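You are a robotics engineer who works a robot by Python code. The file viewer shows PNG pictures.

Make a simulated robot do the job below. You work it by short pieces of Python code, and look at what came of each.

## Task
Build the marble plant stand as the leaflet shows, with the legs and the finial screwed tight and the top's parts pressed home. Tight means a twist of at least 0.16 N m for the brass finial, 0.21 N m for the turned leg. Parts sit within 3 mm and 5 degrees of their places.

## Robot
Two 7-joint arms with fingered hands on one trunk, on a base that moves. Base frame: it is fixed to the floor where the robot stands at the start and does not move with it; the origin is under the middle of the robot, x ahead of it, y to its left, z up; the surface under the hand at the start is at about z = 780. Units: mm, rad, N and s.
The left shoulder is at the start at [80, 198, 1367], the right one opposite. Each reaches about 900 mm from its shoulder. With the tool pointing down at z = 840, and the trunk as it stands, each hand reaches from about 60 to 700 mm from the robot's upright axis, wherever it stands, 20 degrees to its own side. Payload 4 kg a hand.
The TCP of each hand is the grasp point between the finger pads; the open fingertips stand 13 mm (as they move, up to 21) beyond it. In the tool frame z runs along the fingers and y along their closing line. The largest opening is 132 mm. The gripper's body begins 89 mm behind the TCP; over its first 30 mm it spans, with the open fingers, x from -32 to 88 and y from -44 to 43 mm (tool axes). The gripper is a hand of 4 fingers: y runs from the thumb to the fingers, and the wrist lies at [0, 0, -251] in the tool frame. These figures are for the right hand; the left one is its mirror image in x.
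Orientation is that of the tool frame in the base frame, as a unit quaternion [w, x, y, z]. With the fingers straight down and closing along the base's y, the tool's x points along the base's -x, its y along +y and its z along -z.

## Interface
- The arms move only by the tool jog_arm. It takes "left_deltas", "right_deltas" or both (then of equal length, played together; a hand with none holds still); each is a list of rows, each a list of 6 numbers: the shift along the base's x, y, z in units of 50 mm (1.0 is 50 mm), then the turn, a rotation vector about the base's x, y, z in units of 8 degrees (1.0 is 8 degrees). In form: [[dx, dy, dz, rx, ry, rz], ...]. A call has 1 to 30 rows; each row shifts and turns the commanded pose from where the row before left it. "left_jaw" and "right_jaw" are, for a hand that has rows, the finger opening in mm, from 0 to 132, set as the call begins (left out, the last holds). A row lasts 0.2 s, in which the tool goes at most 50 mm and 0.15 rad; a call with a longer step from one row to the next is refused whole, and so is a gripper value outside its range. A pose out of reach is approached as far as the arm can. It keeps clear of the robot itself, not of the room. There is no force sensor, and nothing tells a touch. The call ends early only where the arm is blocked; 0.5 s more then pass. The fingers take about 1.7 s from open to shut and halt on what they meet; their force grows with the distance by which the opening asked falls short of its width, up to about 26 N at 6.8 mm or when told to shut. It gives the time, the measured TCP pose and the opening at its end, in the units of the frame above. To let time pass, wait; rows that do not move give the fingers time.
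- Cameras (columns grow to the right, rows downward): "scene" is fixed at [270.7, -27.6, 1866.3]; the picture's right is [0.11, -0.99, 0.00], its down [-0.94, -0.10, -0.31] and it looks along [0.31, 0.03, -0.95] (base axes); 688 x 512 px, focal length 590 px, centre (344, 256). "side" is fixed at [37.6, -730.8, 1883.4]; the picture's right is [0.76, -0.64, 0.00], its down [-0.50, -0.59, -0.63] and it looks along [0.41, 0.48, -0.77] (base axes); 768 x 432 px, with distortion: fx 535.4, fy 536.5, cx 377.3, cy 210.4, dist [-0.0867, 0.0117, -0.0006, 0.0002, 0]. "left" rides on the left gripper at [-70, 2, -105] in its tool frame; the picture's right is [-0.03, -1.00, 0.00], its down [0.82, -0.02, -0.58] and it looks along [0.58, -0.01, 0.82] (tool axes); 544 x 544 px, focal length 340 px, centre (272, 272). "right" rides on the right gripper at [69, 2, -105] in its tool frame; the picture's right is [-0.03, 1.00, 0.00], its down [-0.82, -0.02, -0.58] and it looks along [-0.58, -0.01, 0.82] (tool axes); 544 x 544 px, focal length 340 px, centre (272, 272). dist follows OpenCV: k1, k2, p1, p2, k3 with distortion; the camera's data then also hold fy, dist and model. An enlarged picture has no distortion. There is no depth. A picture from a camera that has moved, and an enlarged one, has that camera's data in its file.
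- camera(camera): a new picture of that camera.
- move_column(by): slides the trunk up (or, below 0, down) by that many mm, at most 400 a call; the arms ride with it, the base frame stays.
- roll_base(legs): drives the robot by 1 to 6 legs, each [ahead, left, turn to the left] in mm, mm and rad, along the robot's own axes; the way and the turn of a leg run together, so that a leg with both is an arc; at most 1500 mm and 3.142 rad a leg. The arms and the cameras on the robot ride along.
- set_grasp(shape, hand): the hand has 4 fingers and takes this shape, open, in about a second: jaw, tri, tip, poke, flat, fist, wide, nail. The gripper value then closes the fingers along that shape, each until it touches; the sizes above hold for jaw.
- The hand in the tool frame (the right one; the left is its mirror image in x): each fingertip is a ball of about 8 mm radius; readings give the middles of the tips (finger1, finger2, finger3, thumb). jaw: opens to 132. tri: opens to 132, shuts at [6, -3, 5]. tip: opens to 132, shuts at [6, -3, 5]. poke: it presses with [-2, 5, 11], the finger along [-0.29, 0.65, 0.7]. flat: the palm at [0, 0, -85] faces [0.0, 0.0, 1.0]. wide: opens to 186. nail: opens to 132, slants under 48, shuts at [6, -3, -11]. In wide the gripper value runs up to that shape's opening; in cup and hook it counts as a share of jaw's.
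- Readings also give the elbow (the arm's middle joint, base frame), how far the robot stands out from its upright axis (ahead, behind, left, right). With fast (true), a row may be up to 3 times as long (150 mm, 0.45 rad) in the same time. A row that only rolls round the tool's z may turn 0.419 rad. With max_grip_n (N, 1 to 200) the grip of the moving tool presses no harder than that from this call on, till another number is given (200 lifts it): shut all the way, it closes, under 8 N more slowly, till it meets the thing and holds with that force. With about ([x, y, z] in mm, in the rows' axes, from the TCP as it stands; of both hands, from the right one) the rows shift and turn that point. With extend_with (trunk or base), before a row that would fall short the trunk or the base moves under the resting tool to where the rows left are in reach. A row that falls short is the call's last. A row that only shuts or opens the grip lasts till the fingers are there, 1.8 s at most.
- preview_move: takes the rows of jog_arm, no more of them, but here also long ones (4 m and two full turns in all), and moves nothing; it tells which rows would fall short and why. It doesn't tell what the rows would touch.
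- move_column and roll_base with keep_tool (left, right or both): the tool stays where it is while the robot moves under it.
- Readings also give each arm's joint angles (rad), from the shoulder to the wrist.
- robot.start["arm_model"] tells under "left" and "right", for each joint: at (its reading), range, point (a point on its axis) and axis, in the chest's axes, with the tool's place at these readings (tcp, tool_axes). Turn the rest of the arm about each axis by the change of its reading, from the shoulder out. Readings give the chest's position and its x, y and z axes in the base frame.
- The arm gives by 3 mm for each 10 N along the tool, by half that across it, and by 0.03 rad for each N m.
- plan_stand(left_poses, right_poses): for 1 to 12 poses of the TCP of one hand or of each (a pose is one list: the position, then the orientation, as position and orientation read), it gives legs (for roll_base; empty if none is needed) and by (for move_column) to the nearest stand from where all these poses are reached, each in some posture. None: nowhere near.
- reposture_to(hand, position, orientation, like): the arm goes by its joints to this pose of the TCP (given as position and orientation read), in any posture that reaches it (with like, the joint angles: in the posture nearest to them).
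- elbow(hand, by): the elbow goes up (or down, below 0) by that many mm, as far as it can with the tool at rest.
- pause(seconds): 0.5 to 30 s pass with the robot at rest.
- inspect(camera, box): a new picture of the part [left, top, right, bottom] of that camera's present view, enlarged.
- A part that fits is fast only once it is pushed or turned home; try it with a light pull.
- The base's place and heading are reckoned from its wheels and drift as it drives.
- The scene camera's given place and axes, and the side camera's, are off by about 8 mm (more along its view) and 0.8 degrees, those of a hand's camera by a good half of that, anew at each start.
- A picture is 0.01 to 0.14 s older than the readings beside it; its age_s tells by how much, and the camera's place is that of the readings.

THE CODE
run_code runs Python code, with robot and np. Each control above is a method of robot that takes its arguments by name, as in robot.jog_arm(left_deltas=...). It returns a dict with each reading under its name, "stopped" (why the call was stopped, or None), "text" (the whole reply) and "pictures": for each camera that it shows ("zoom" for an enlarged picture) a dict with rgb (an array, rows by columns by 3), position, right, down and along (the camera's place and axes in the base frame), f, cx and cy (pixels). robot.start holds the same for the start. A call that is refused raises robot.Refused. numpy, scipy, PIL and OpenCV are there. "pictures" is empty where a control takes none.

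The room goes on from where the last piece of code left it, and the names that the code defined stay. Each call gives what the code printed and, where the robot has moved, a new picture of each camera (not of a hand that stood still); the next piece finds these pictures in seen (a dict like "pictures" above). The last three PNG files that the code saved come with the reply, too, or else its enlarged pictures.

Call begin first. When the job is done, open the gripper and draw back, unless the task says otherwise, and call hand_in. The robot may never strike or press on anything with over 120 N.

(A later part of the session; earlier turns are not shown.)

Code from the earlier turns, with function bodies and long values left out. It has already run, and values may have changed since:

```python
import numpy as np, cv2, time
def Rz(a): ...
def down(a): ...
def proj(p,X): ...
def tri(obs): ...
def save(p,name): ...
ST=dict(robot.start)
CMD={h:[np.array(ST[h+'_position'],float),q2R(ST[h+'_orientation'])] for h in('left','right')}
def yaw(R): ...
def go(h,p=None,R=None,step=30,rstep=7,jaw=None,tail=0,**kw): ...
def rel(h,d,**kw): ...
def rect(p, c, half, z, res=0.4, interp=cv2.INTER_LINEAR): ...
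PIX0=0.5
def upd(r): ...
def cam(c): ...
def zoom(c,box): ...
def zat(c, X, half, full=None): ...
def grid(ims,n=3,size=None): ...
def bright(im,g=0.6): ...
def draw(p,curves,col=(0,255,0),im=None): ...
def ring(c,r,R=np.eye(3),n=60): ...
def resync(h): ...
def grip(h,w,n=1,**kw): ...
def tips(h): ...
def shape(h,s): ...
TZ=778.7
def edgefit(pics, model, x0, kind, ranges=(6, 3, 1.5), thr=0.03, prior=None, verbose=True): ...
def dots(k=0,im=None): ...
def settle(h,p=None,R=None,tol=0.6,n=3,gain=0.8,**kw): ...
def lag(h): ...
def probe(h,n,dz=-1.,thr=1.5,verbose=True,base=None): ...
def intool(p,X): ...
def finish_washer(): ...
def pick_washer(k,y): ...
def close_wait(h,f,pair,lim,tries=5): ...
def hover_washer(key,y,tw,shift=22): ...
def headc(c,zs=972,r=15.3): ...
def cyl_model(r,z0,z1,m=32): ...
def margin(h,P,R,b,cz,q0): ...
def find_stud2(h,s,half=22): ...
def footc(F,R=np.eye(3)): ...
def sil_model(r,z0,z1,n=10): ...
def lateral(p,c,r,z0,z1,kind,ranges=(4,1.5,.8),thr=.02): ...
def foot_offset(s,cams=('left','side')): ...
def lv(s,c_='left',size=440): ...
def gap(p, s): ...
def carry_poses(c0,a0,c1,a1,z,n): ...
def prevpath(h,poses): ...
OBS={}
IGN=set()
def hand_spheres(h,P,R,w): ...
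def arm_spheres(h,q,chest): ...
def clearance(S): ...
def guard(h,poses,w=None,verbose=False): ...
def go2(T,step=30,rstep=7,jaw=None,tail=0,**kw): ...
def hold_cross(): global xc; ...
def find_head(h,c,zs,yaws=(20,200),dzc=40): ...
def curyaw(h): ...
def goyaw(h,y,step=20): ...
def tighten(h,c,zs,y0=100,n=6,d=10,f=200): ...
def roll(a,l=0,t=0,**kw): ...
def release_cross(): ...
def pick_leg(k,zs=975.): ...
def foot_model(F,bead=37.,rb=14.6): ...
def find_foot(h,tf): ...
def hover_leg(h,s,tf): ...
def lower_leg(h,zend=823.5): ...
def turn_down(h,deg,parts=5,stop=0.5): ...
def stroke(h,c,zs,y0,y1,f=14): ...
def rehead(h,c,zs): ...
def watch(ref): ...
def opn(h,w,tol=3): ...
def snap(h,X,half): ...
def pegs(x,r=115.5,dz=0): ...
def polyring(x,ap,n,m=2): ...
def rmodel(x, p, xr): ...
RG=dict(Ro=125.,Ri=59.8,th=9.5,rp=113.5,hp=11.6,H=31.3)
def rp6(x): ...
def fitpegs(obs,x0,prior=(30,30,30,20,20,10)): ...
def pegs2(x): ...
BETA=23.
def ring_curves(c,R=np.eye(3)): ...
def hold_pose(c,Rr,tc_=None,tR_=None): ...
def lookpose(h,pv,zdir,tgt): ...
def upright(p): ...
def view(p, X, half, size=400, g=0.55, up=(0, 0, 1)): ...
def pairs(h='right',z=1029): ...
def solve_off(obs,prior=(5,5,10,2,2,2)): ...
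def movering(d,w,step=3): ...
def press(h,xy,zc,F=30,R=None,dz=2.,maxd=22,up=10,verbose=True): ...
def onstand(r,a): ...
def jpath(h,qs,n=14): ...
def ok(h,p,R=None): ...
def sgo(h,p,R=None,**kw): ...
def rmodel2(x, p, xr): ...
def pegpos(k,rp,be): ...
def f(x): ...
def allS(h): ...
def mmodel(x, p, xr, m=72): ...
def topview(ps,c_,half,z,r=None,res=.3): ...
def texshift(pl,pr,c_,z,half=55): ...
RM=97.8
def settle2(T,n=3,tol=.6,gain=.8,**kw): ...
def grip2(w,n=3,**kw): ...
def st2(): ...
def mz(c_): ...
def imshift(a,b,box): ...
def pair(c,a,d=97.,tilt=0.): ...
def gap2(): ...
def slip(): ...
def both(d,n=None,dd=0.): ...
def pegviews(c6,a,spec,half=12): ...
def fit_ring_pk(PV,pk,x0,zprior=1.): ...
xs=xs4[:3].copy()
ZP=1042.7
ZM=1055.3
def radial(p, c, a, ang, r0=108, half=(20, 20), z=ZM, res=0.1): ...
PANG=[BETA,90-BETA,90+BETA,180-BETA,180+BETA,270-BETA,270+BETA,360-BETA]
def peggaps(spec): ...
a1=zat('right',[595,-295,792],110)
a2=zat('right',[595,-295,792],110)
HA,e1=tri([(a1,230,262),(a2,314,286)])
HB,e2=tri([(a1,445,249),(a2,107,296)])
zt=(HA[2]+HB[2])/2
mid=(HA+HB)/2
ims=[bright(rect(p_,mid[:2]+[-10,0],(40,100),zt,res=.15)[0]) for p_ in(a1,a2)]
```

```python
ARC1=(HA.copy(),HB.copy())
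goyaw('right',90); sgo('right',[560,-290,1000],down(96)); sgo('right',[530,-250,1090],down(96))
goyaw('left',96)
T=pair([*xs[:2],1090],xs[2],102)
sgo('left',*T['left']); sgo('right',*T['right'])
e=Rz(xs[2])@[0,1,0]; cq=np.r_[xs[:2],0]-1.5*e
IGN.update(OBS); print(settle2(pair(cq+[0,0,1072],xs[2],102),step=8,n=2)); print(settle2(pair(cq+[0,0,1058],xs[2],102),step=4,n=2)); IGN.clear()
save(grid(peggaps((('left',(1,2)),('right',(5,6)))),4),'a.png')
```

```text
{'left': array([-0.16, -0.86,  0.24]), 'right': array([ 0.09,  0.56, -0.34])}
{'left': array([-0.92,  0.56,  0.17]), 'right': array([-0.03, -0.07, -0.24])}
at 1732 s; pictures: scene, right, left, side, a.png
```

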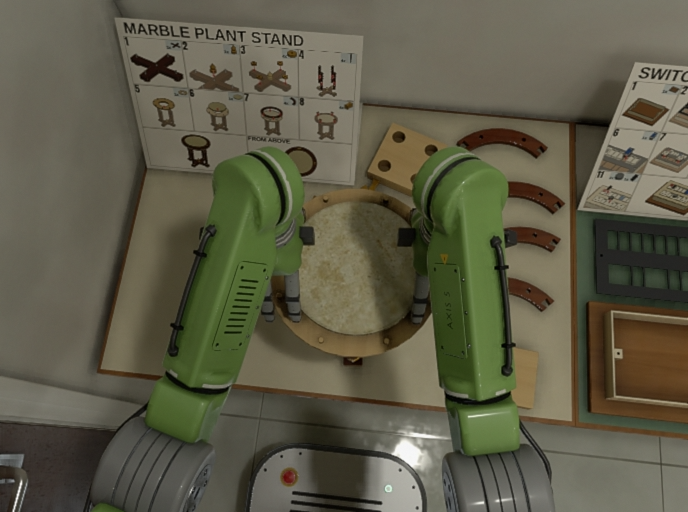

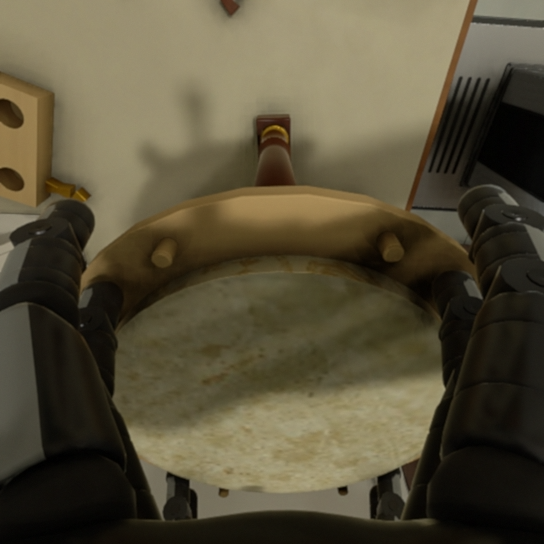

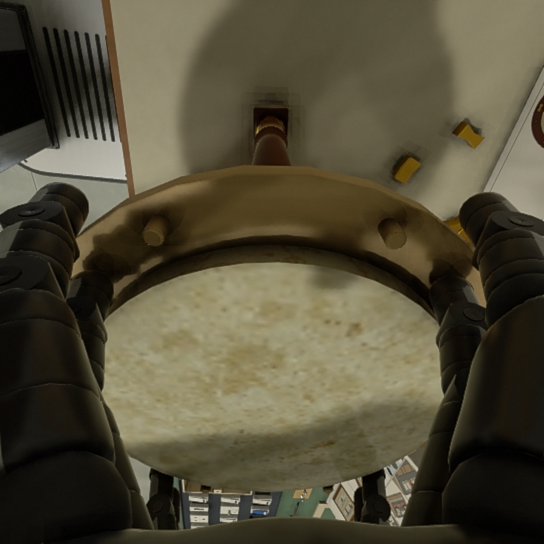

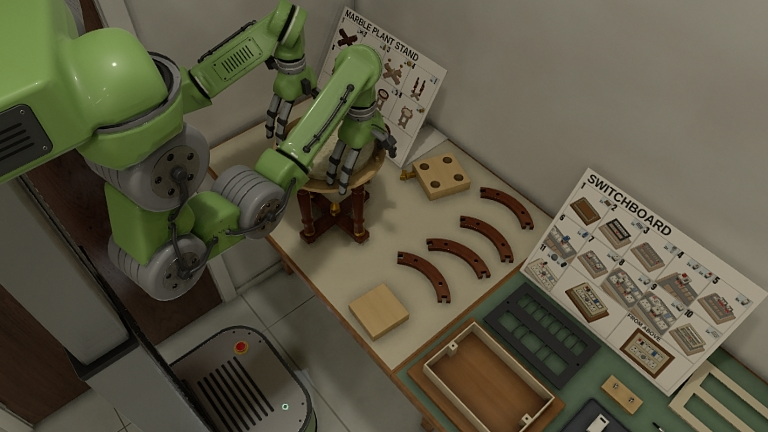

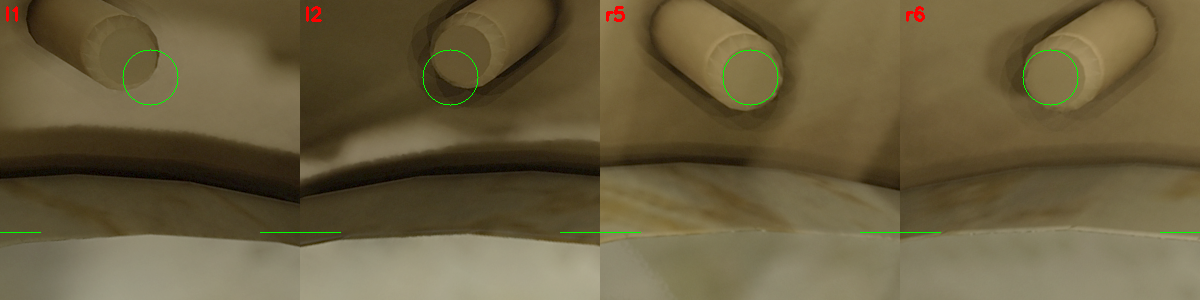

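```python
grip2(114); grip2(104); both([0,0,0],dd=-2); print(gap2(),tips('left')[:,1],tips('right')[:,1])
both([0,0,5]); print(gap2(),mz(np.r_[xs[:2],1056])[:2])
i0=peggaps((('left',(1,2)),('right',(5,6))))
both(1.5*e,n=2); print(gap2())
i1=peggaps((('left',(1,2)),('right',(5,6))))
both([0,0,-5]); both([0,0,0],dd=2,n=3); grip2(132); print(gap2(),tips('left')[:,1],tips('right')[:,1])
i2=peggaps((('left',(1,2)),('right',(5,6))))
save(grid(i0+i1+i2,4),'a.png')
```

```text
(204.8, array([ 517.8,    2.6, 1058.4]), np.float64(-1.4)) [ 61.7  63.7 -62.5 -59.6] [ 58.9  62.6 -63.2 -60.3]
(205.7, array([ 518.1,    2.1, 1059.9]), np.float64(-1.1)) (np.float64(1054.6206896551723), 0.97)
(206.6, array([ 517.5,    2.4, 1060.4]), np.float64(-0.3))
(203.8, array([ 518.4,    4.2, 1057.2]), np.float64(-0.6)) [ 73.7  73.1 -73.5 -73.5] [ 73.6  72.6 -73.  -73.5]
at 1743 s; pictures: scene, side, a.png
```

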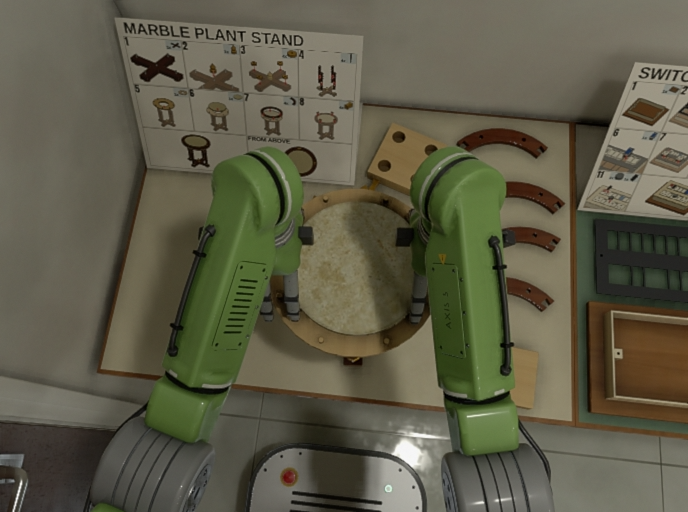

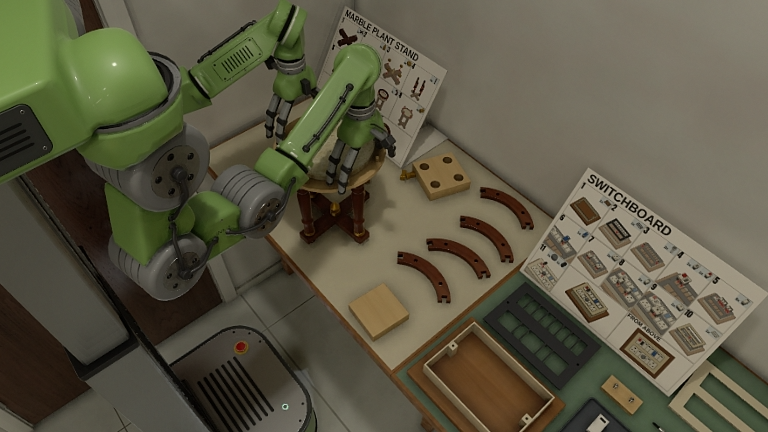

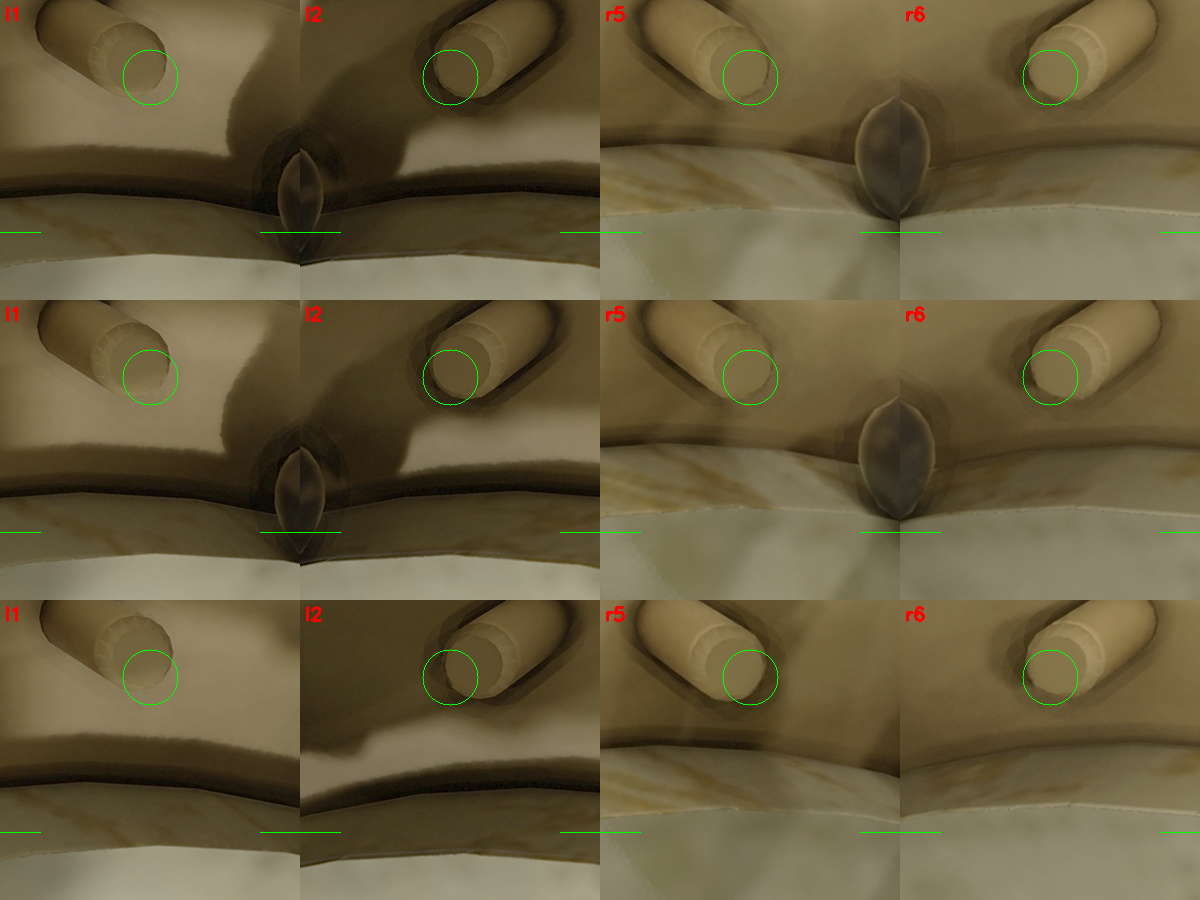

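```python
both([0,0,-1]); grip2(116); grip2(106); both([0,0,0],dd=-1.5); both([0,0,4]); print(gap2(),tips('left')[:,1],tips('right')[:,1])
SP=(('left',(1,2)),('right',(5,6)))
i0=peggaps(SP)
both(1.5*e,n=2); print(gap2()); i1=peggaps(SP)
both(1.0*e,n=2); print(gap2()); i2=peggaps(SP)
save(grid(i0+i1+i2,4),'a.png')
```

```text
(205.1, array([ 516.9,    4.2, 1058.9]), np.float64(0.5)) [ 60.2  61.9 -62.  -60.5] [ 61.4  61.1 -62.5 -61.6]
(206.0, array([ 517.1,    4.4, 1059.1]), np.float64(0.1))
(207.0, array([ 516.9,    4.6, 1058.8]), np.float64(0.4))
at 1752 s; pictures: scene, right, left, side, a.png
```

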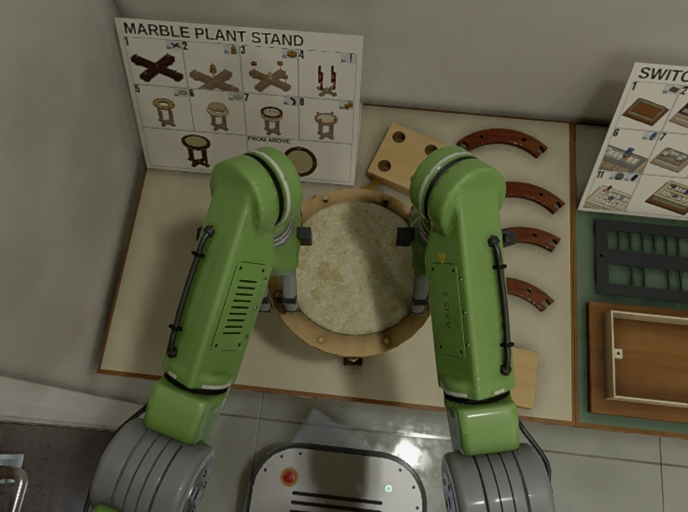

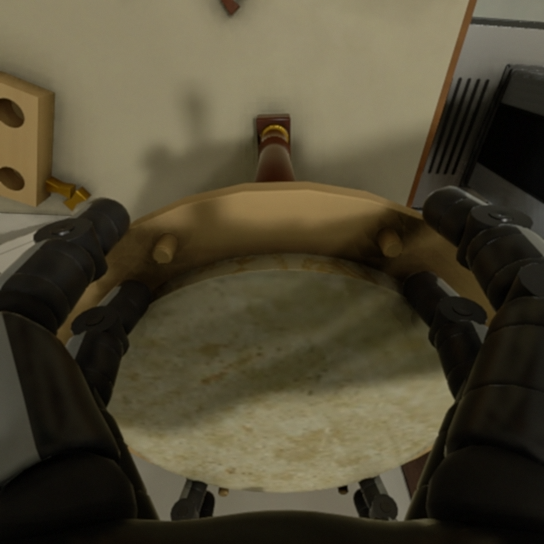

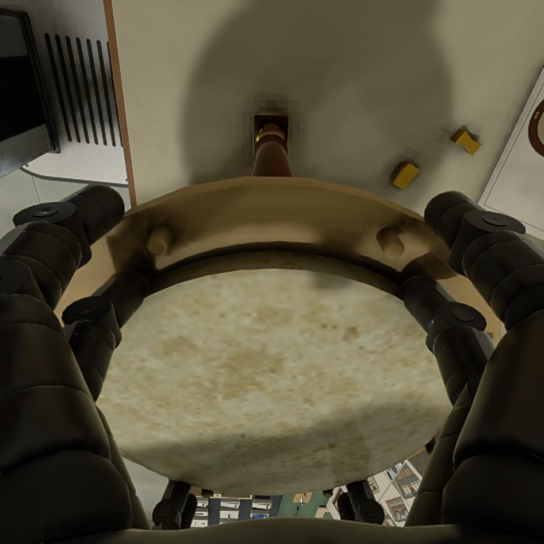

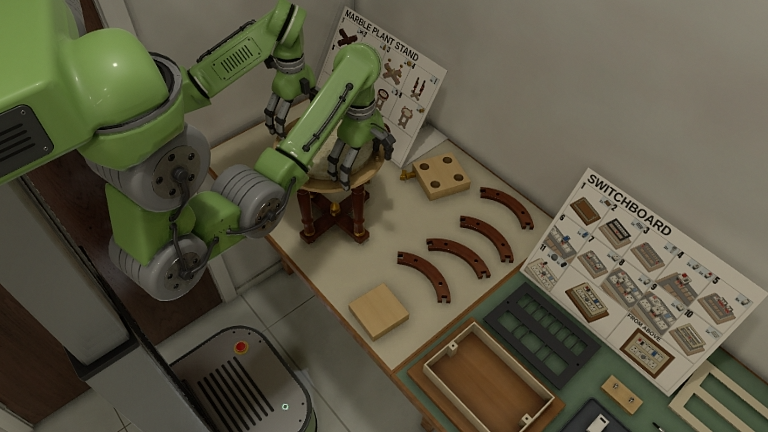

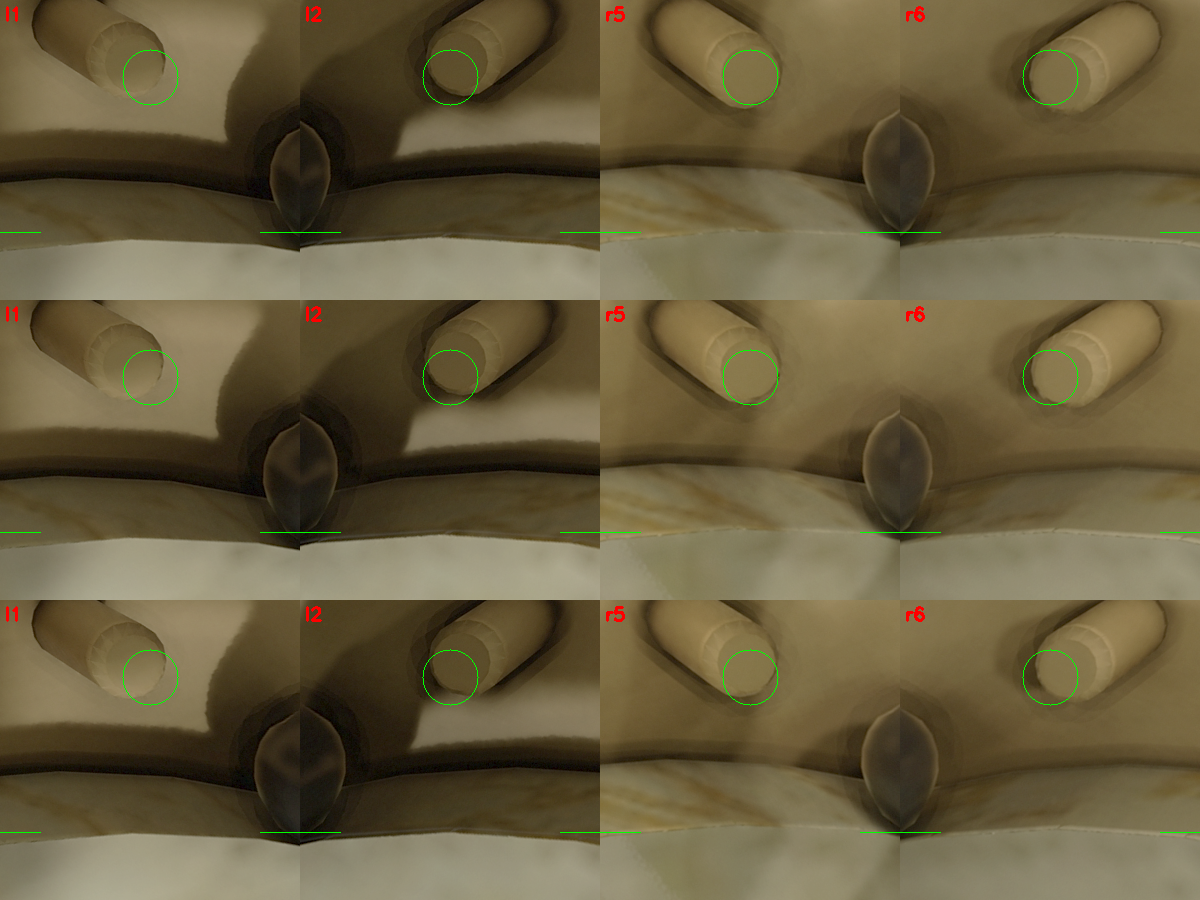

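```python
both(0.8*e,n=2); i0=peggaps(SP)
both([0,0,-3]); grip2(132); print(gap2(),tips('left')[:,1],tips('right')[:,1]); i1=peggaps(SP)
save(grid(i0+i1,4),'a.png')
```

```text
(200.0, array([ 516.8,    7.3, 1058.2]), np.float64(0.7)) [ 74.4  74.3 -73.7 -74. ] [ 73.4  73.7 -74.4 -74.4]
at 1754 s; pictures: scene, right, left, side, a.png
```

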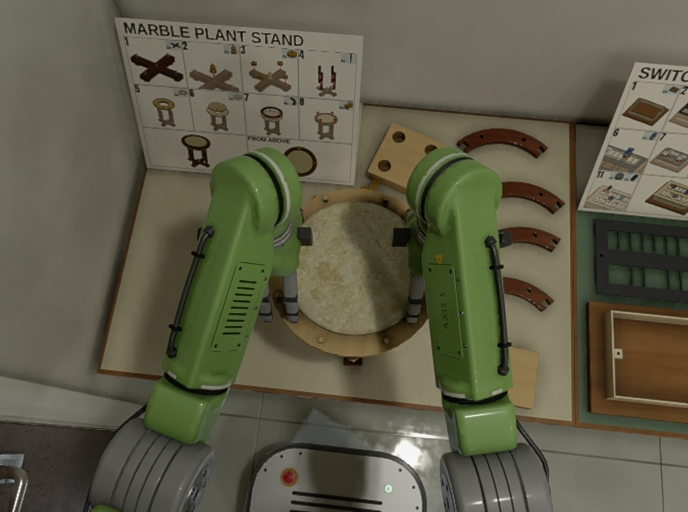

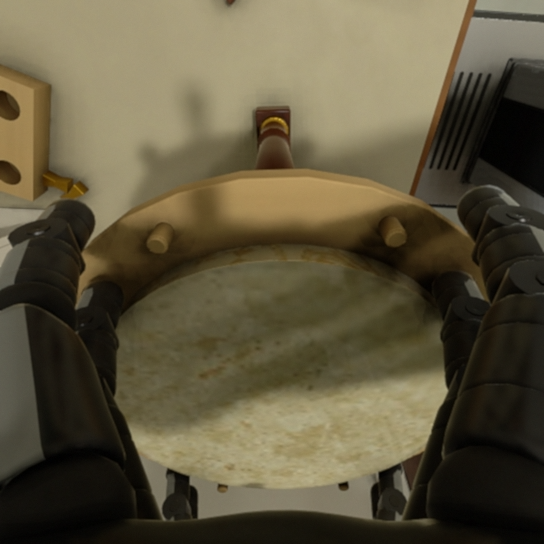

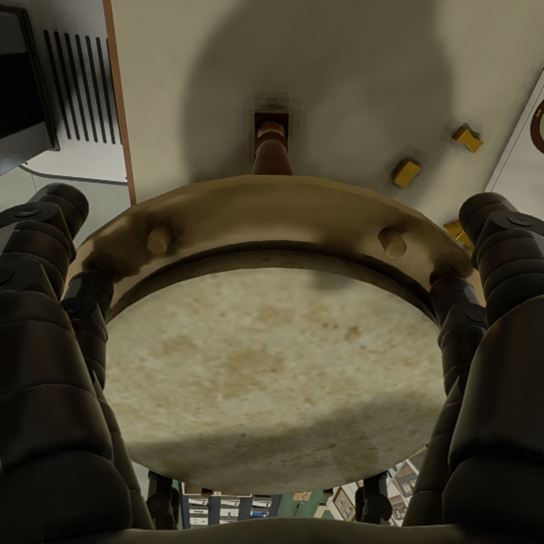

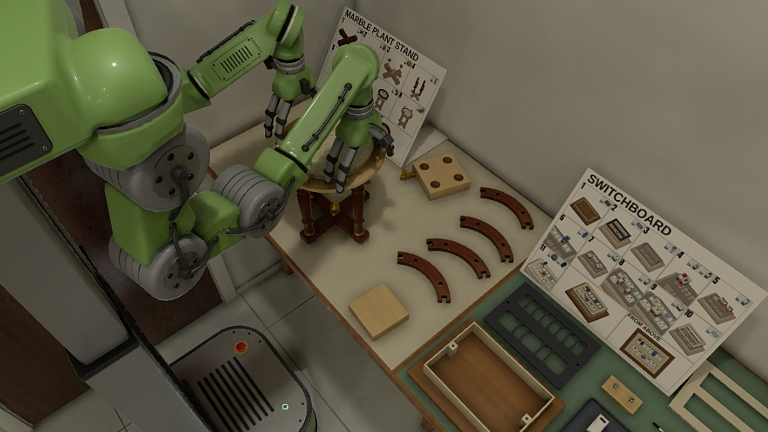

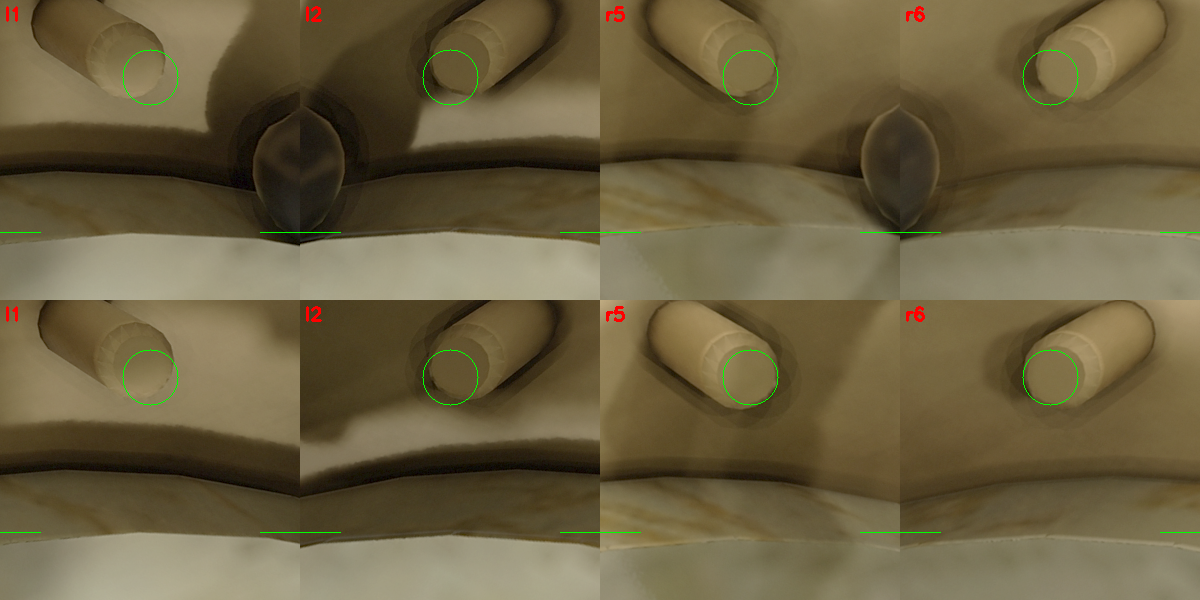

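```python
both([0,0,0],dd=2); both([0,0,34],n=8)
for h in CMD: resync(h)
sgo('left',[480,250,1090],down(96)); goyaw('left',180)
sgo('right',[560,-260,1090],down(91)); sgo('right',[590,-270,930],down(91))
shape('right','nail'); grip('right',42,n=2); print(tips('right'))
AR=dict(ri=99.1,ro=127.5,ha=44.5,H=15.4,hr=113.25,hang=22.)
def arc_pts():
    X=[];N=[];T=[]
    for r,sg in((AR['ro'],1),(AR['ri'],-1)):
        for a in np.radians(np.linspace(-42,42,29)):
            n=np.array([np.cos(a),np.sin(a),0]); X.append(r*n); N.append(sg*n); T.append([-n[1],n[0],0])
    for sg in(-1,1):
        a=np.radians(sg*AR['ha']); n=np.array([np.cos(a),np.sin(a),0]); t=np.array([-n[1],n[0],0])
        for r in(101,103,105,107,120,122,124,126): X.append(r*n); N.append(sg*t); T.append(n)
    return np.array(X),np.array(N),np.array(T)
AP=arc_pts()
def arc_model(zt):
    def m(x,p,xr):
        X,N,T=AP; R=Rz(x[2]); Rr=Rz(xr[2]); z=zt+(x[3] if len(x)>3 else 0)
        vis=((p['position']-(X@Rr.T+[xr[0],xr[1],zt]))*(N@Rr.T)).sum(1)>0
        W=X@R.T+[x[0],x[1],z]; W[vis,2]-=AR['H']; return W[~vis],(N@R.T)[~vis],(T@R.T)[~vis]
    return m
def arc_holes(x,zt): return [np.r_[x[:2],zt]+Rz(x[2]+s*AR['hang'])@[AR['hr'],0,0] for s in(-1,1)]
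def arc_curves(x,zt):
    a=np.linspace(-AR['ha'],AR['ha'],25); o=[np.r_[x[:2],zt]+Rz(x[2]+k)@[AR['ro'],0,0] for k in a]+[np.r_[x[:2],zt]+Rz(x[2]+k)@[AR['ri'],0,0] for k in a[::-1]]
    return [np.array(o+o[:1])]+[ring(c_,4.4,n=17) for c_ in arc_holes(x,zt)]
ZA=TZ+AR['H']; print(TZ,ZA)
xa=np.array([589.1-105,-269.8-2.4,1.3])
sgo('right',[596,-269.6,850],down(91.3)); settle('right',n=1)
z=zat('right',[590,-270,ZA],100)
xa=edgefit([z],arc_model(ZA),xa,'red',ranges=(5,2,1),prior=[10,10,4])
save(draw(z,arc_curves(xa,ZA),im=dots()),'a.png')
```

```text
[[ 18.2  25.8 -10.5]
 [-18.2  25.1 -10.9]
 [-18.  -24.6 -11.1]
 [ 17.7 -26.7 -10.3]]
778.7 794.1
fit [ 484.22 -271.71    1.07] n [47] of 54 med 0.11 inl 0.96
at 1770 s; pictures: scene, right, left, side, a.png
```

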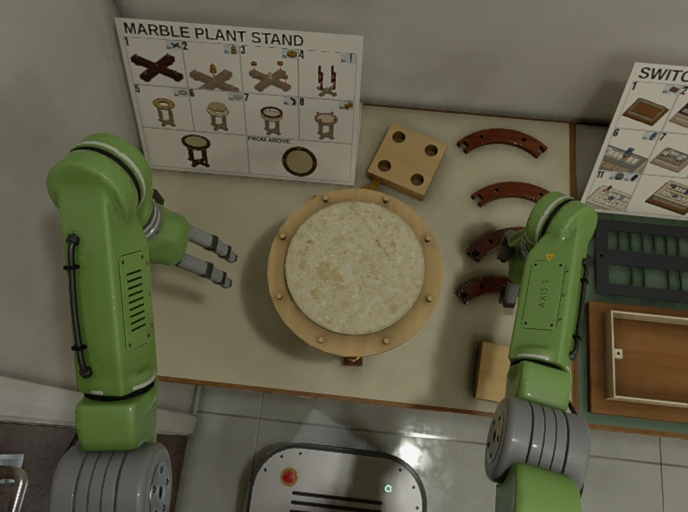

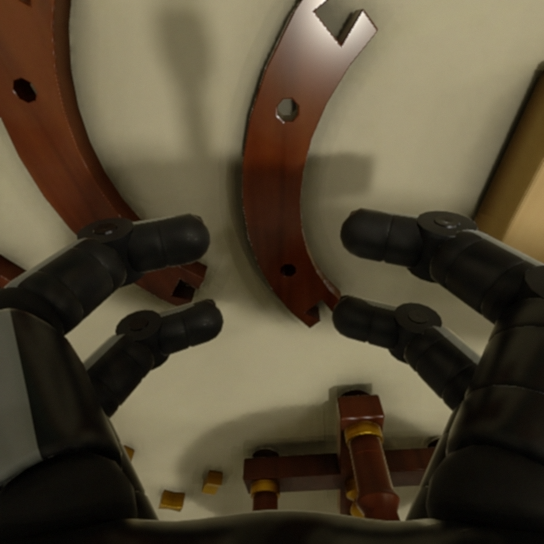

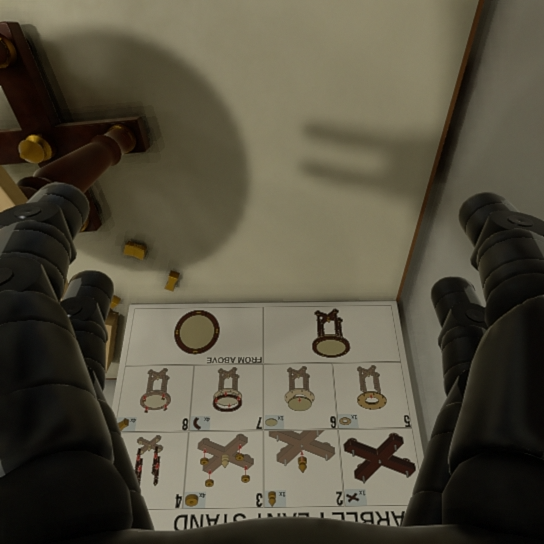

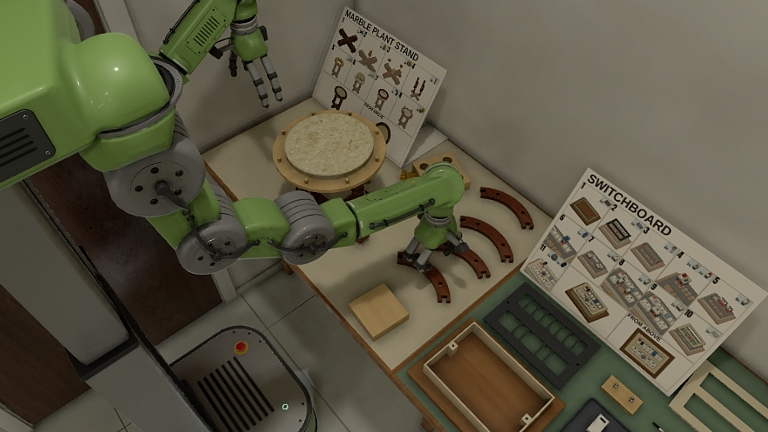

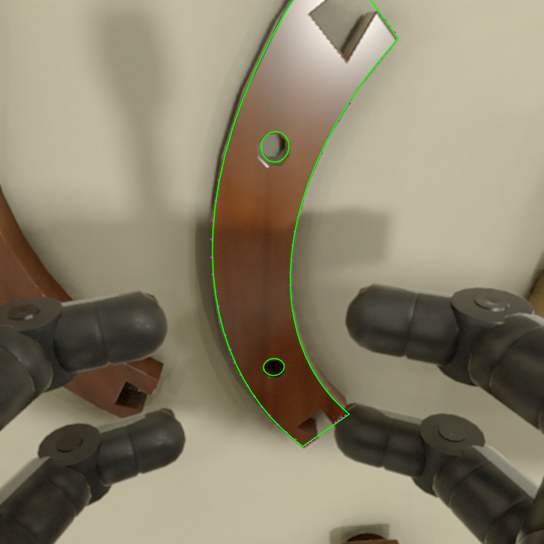

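```python
RGR=111.8
def arc_grip_pose(x,z,side=1): return np.r_[x[:2],z]+Rz(x[2])@[RGR,0,0],down(x[2]+90*side)
p_,R_=arc_grip_pose(xa,805); settle('right',p_,R_,step=12)
z=zat('right',p_+[0,0,-10],75); xa=edgefit([z],arc_model(ZA),xa,'red',ranges=(2,1),prior=[3,3,2]); i0=draw(z,arc_curves(xa,ZA),im=dots())
p_,R_=arc_grip_pose(xa,781.5); settle('right',p_,R_,step=6)
L=probe('right',8,dz=-1,thr=1.3); zc=CMD['right'][0][2]+L[-1]; print('contact TCP z',zc)
settle('right',np.r_[p_[:2],zc+3.3],R_,step=2,n=2); print(lag('right'))
for i in range(2): grip('right',0,n=6,max_grip_n=9); print(ST['right_width'],tips('right').ravel())
z1=zoom('right',[132,70,412,350])
rel('right',[0,0,10],step=3); print(ST['right_width'],tips('right').ravel(),lag('right'))
upd(robot.pause(seconds=4)); z2=zoom('right',[132,70,412,350])
save(grid([i0,bright(z1),bright(z2)],3),'a.png')
```

```text
fit [ 484.41 -272.56    1.31] n [43] of 53 med 0.09 inl 1.00
probe cmd z 777.5 [0.8 0.4 0.5 1.5]
contact TCP z 779.0269386858898
[-0.3  -0.3   0.18  0.06 -0.1  -0.01]
27.3 [ 18.1  19.8 -11.9 -18.   21.3 -11.1 -18.6 -20.7 -10.6  17.4 -22.4 -11.7]
27.3 [ 18.1  19.8 -11.9 -18.   21.3 -11.1 -18.6 -20.7 -10.6  17.4 -22.4 -11.7]
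27.3 [ 18.1  19.8 -11.9 -18.   21.3 -11.1 -18.6 -20.7 -10.6  17.4 -22.4 -11.7] [-0.03  0.07  0.27  0.06 -0.11  0.02]
at 1787 s; pictures: scene, right, side, a.png
```

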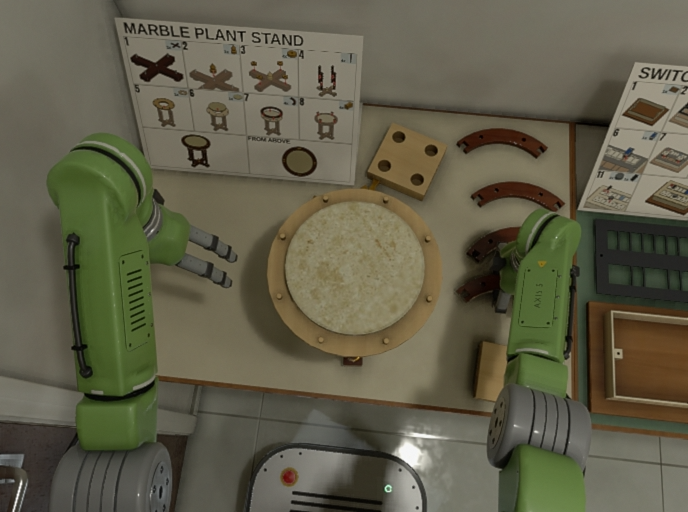

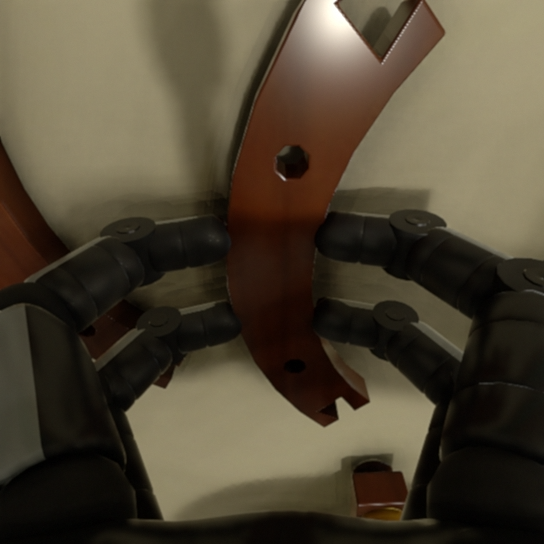

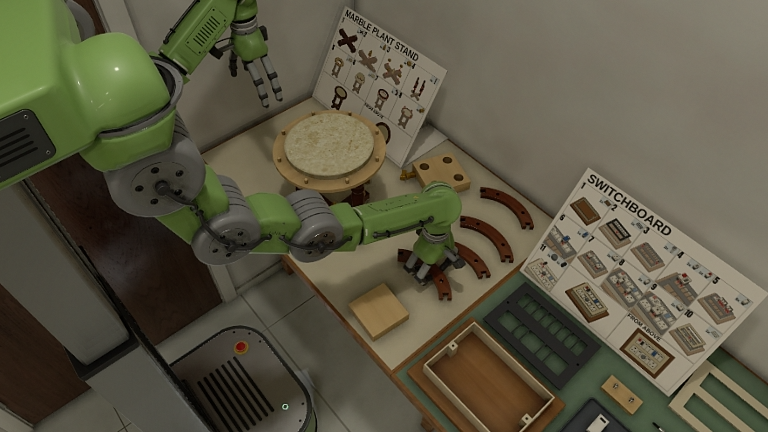

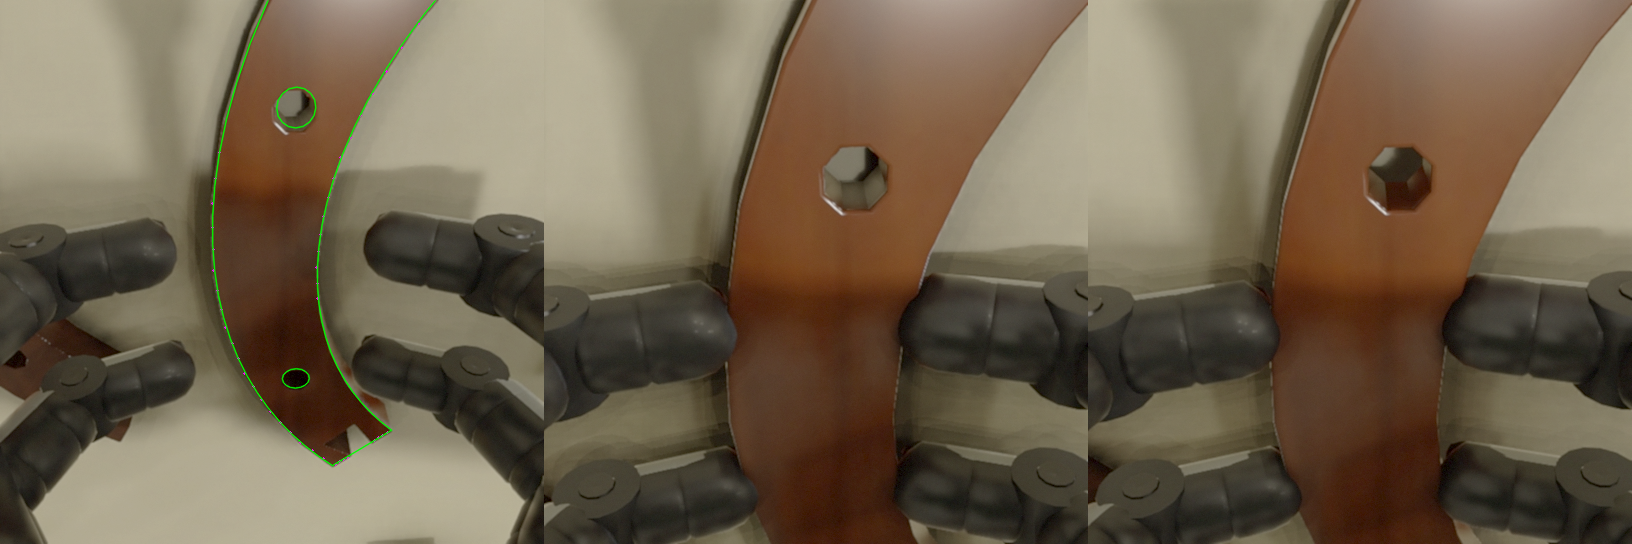

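```python
def patch(p,X,ang,half=9,res=.05):
    # top view round X at its height; up = direction ang
    return bright(radial(p,X[:2],0,ang,0,(half,half),z=X[2],res=res))
def unpatch(X,ang,u,v,half=9,res=.05): return np.array(X)+Rz(ang)@[half-v*res,half-u*res,0]
def hole_views(h,tz):
    # tz: tool z of the arc's top face
    full=cam(h); P,R=full['P'],full['R']; zt=(P+R@[0,0,tz])[2]
    z=zat(h,np.r_[P[:2],zt],100,full); return z,zt
TZA=-(ZA-(zc+3.3+.18)); print(TZA)
z,zt=hole_views('right',TZA); xh=edgefit([z],arc_model(zt),xa,'red',ranges=(2,1),prior=[3,3,2]); i0=draw(z,arc_curves(xh,zt),im=dots())
xh4=edgefit([z],arc_model(zt),np.r_[xh,0],'red',ranges=(1,),prior=[3,3,2,3])
HV=[]; ims=[]
for X in arc_holes(xh,zt):
    zz=zat('right',X,14); im=patch(zz,X,xh[2]); cv2.circle(im,(180,180),86,(0,255,0),1); ims.append(im); HV.append((zz,X))
save(grid([i0]+ims,3),'a.png')
```

```text
-11.593061314110287
fit [ 484.79 -274.04    2.27] n [49] of 54 med 0.13 inl 0.96
fit [ 484.77 -273.6     2.25   -0.38] n [49] of 54 med 0.10 inl 1.00
at 1787 s; pictures: a.png
```

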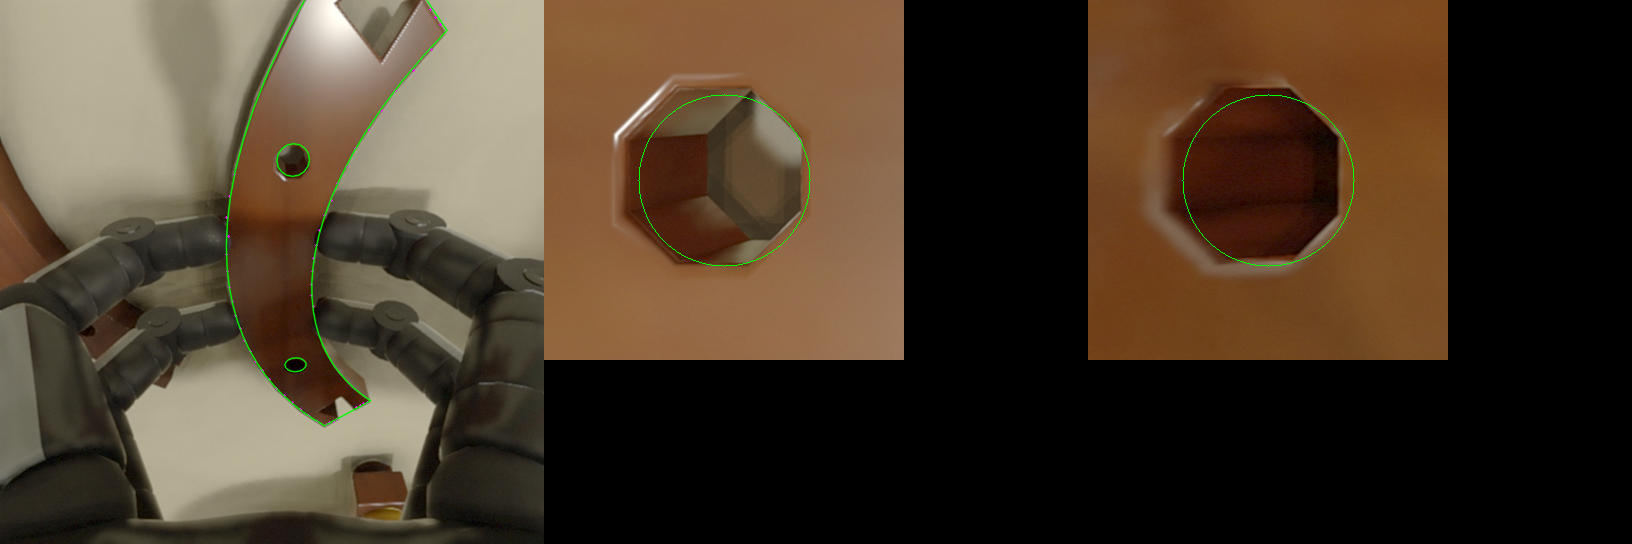

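```python
AR['hr']=113.55
HT=np.array([intool(zz,unpatch(X,xh[2],*uv)) for (zz,X),uv in zip(HV,((169,174.5),(164,172)))]); print(HT,np.linalg.norm(HT[0]-HT[1]))
def slot_pegs(k):
    # arc slot k: radial angle xs[2]+45+90k ; pegs in order of increasing angle
    return [np.r_[xs[:2],ZP+RG['hp']]+Rz(xs[2]+45+90*k+s*22)@[113.4,0,0] for s in(-1,1)]
def arc_target(G,HT,z):
    # tool pose (fingers straight down) that puts holes HT over pegs G
    d=HT[1]-HT[0]; dw=down(0)@d; g=G[1]-G[0]; a=np.degrees(np.arctan2(g[1],g[0])-np.arctan2(dw[1],dw[0])); R=down(a)
    p=(G[0]+G[1])/2-R@HT.mean(0); p[2]=z; return p,R
def peg_views(h,G,ang):
    full=cam(h); o=[]
    for X in G:
        zz=zat(h,X,16,full); im=patch(zz,X,ang); cv2.circle(im,(180,180),56,(0,255,0),1); o.append((zz,X,im))
    return o
slot=-1; G=slot_pegs(slot); ang=xs[2]+45+90*slot; er=Rz(ang)@[1,0,0]
p_,R_=arc_target(G,HT,1068); print(p_,yaw(R_))
sgo('right',[596,-275,900]); sgo('right',[596,-260,1075]); sgo('right',p_+24*er+[0,0,7],R_,step=20)
IGN.update(OBS); settle('right',p_+24*er+[0,0,-3],R_,step=5); IGN.clear()
PG=peg_views('right',G,ang); save(grid([g[2] for g in PG],2),'a.png')
```

```text
[[ 41.58   5.43 -11.65]
 [-43.51   6.7  -11.56]] 85.09848521414804
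[ 603.24  -66.09 1068.  ] 50.370102613040814
at 1796 s; pictures: scene, right, side, a.png
```

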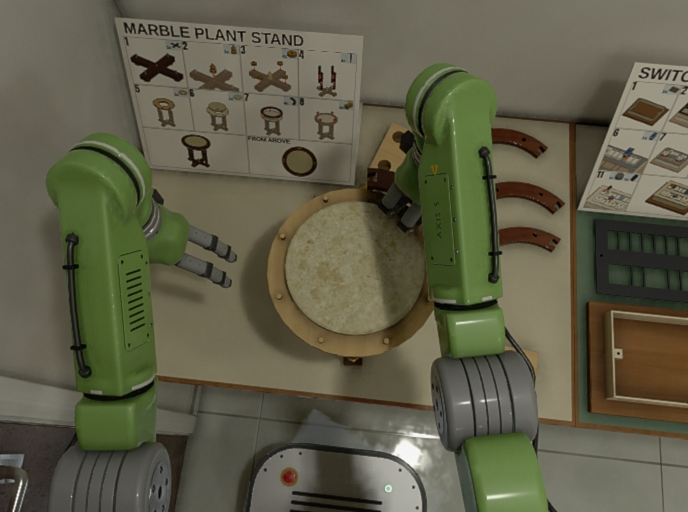

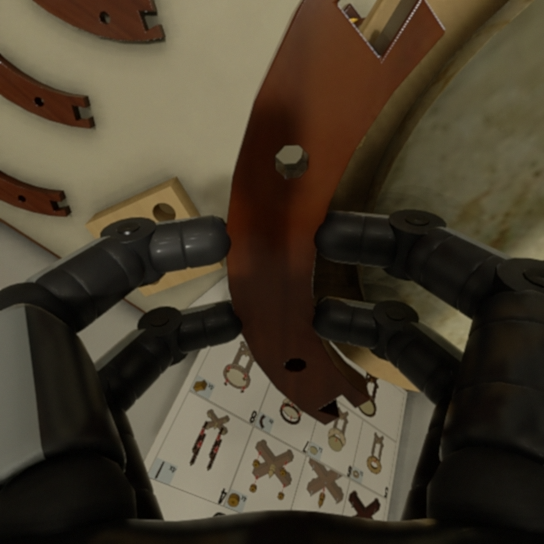

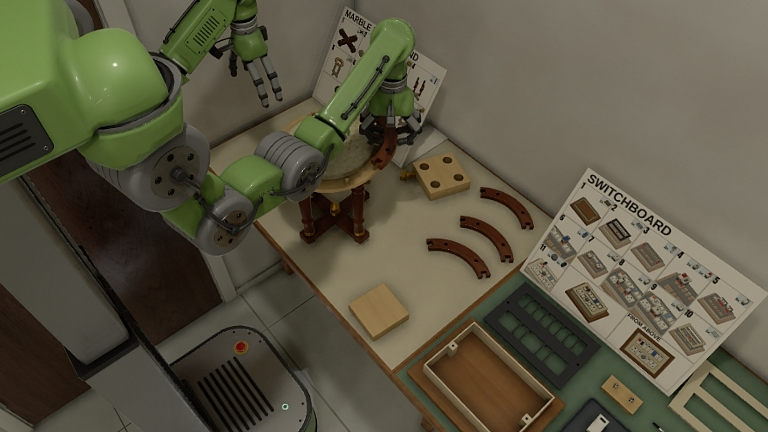

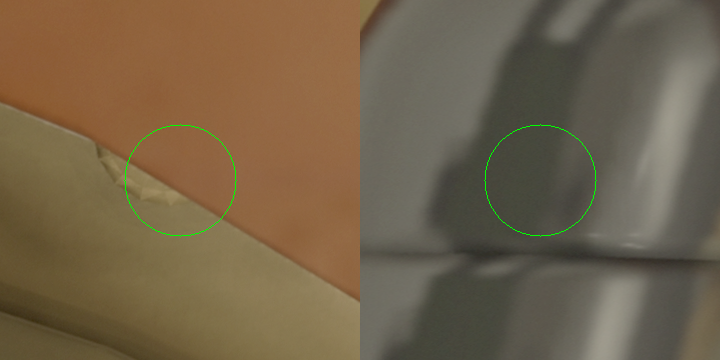

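```python
et=Rz(ang)@[0,1,0]
IGN.update(OBS)
go('right',p_+24*er+[0,0,2],R_); settle('right',p_-24*er+85*et+[0,0,0],R_,step=15); PG1=peg_views('right',G[1:],ang)
settle('right',p_-24*er+[0,0,0],R_,step=15); PG0=peg_views('right',G[:1],ang); IGN.clear()
save(grid([PG0[0][2],PG1[0][2]],2),'a.png')
```

```text
at 1804 s; pictures: scene, right, side, a.png
```

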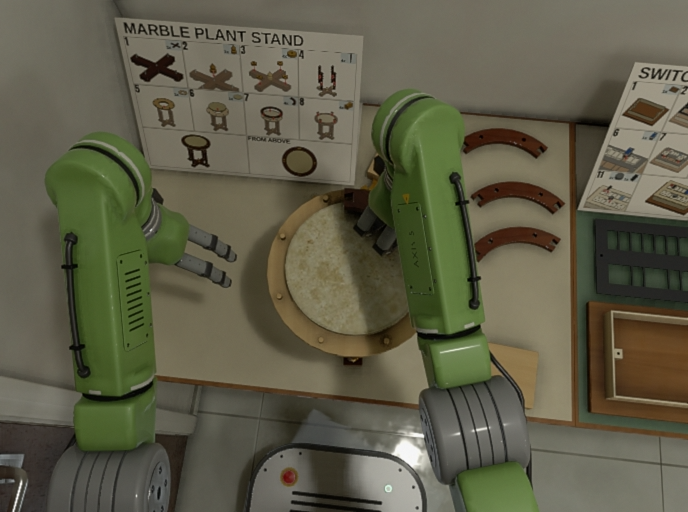

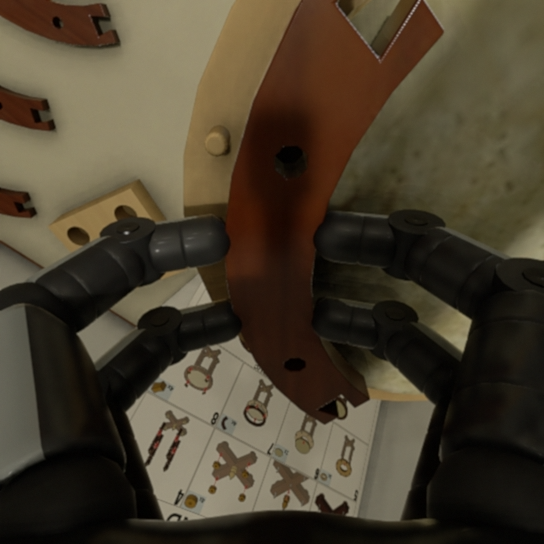

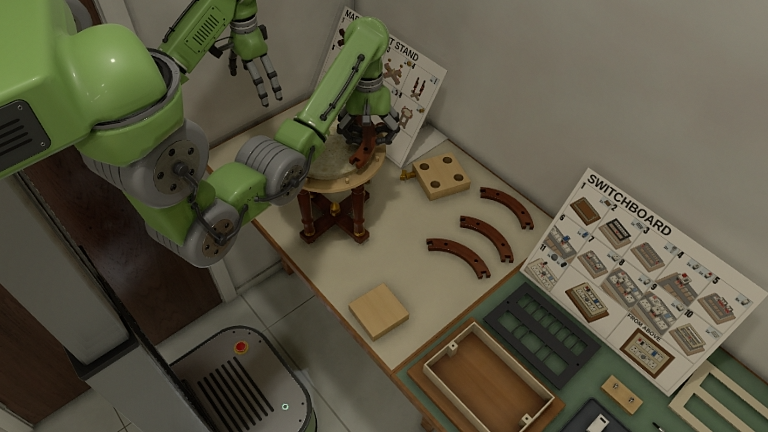

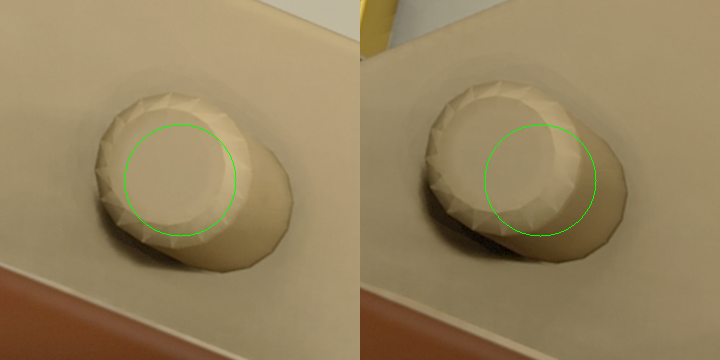

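```python
G2=[G[0]+1.3*er+0.9*et,G[1]+1.7*er+1.0*et]
p_,R_=arc_target(G2,HT,1061.)
IGN.update(OBS); go('right',p_+[0,0,7],R_,step=10); settle('right',p_,R_,step=3); IGN.clear()
def through(h='right',k=0):
    full=cam(h); X=full['P']+full['R']@(HT[k]+[0,0,AR['H']]); zz=zat(h,X+[0,0,7],9,full); im=patch(zz,X,ang,half=7,res=.03); n=im.shape[0]
    im=bright(im,.8); cv2.circle(im,(n//2,n//2),int(4.35/.03),(0,255,0),1); return im
save(grid([through()],1),'a.png'); print(lag('right'))
```

```text
[-0.17 -0.04  0.45 -0.24 -0.18 -0.05]
at 1806 s; pictures: scene, right, side, a.png
```

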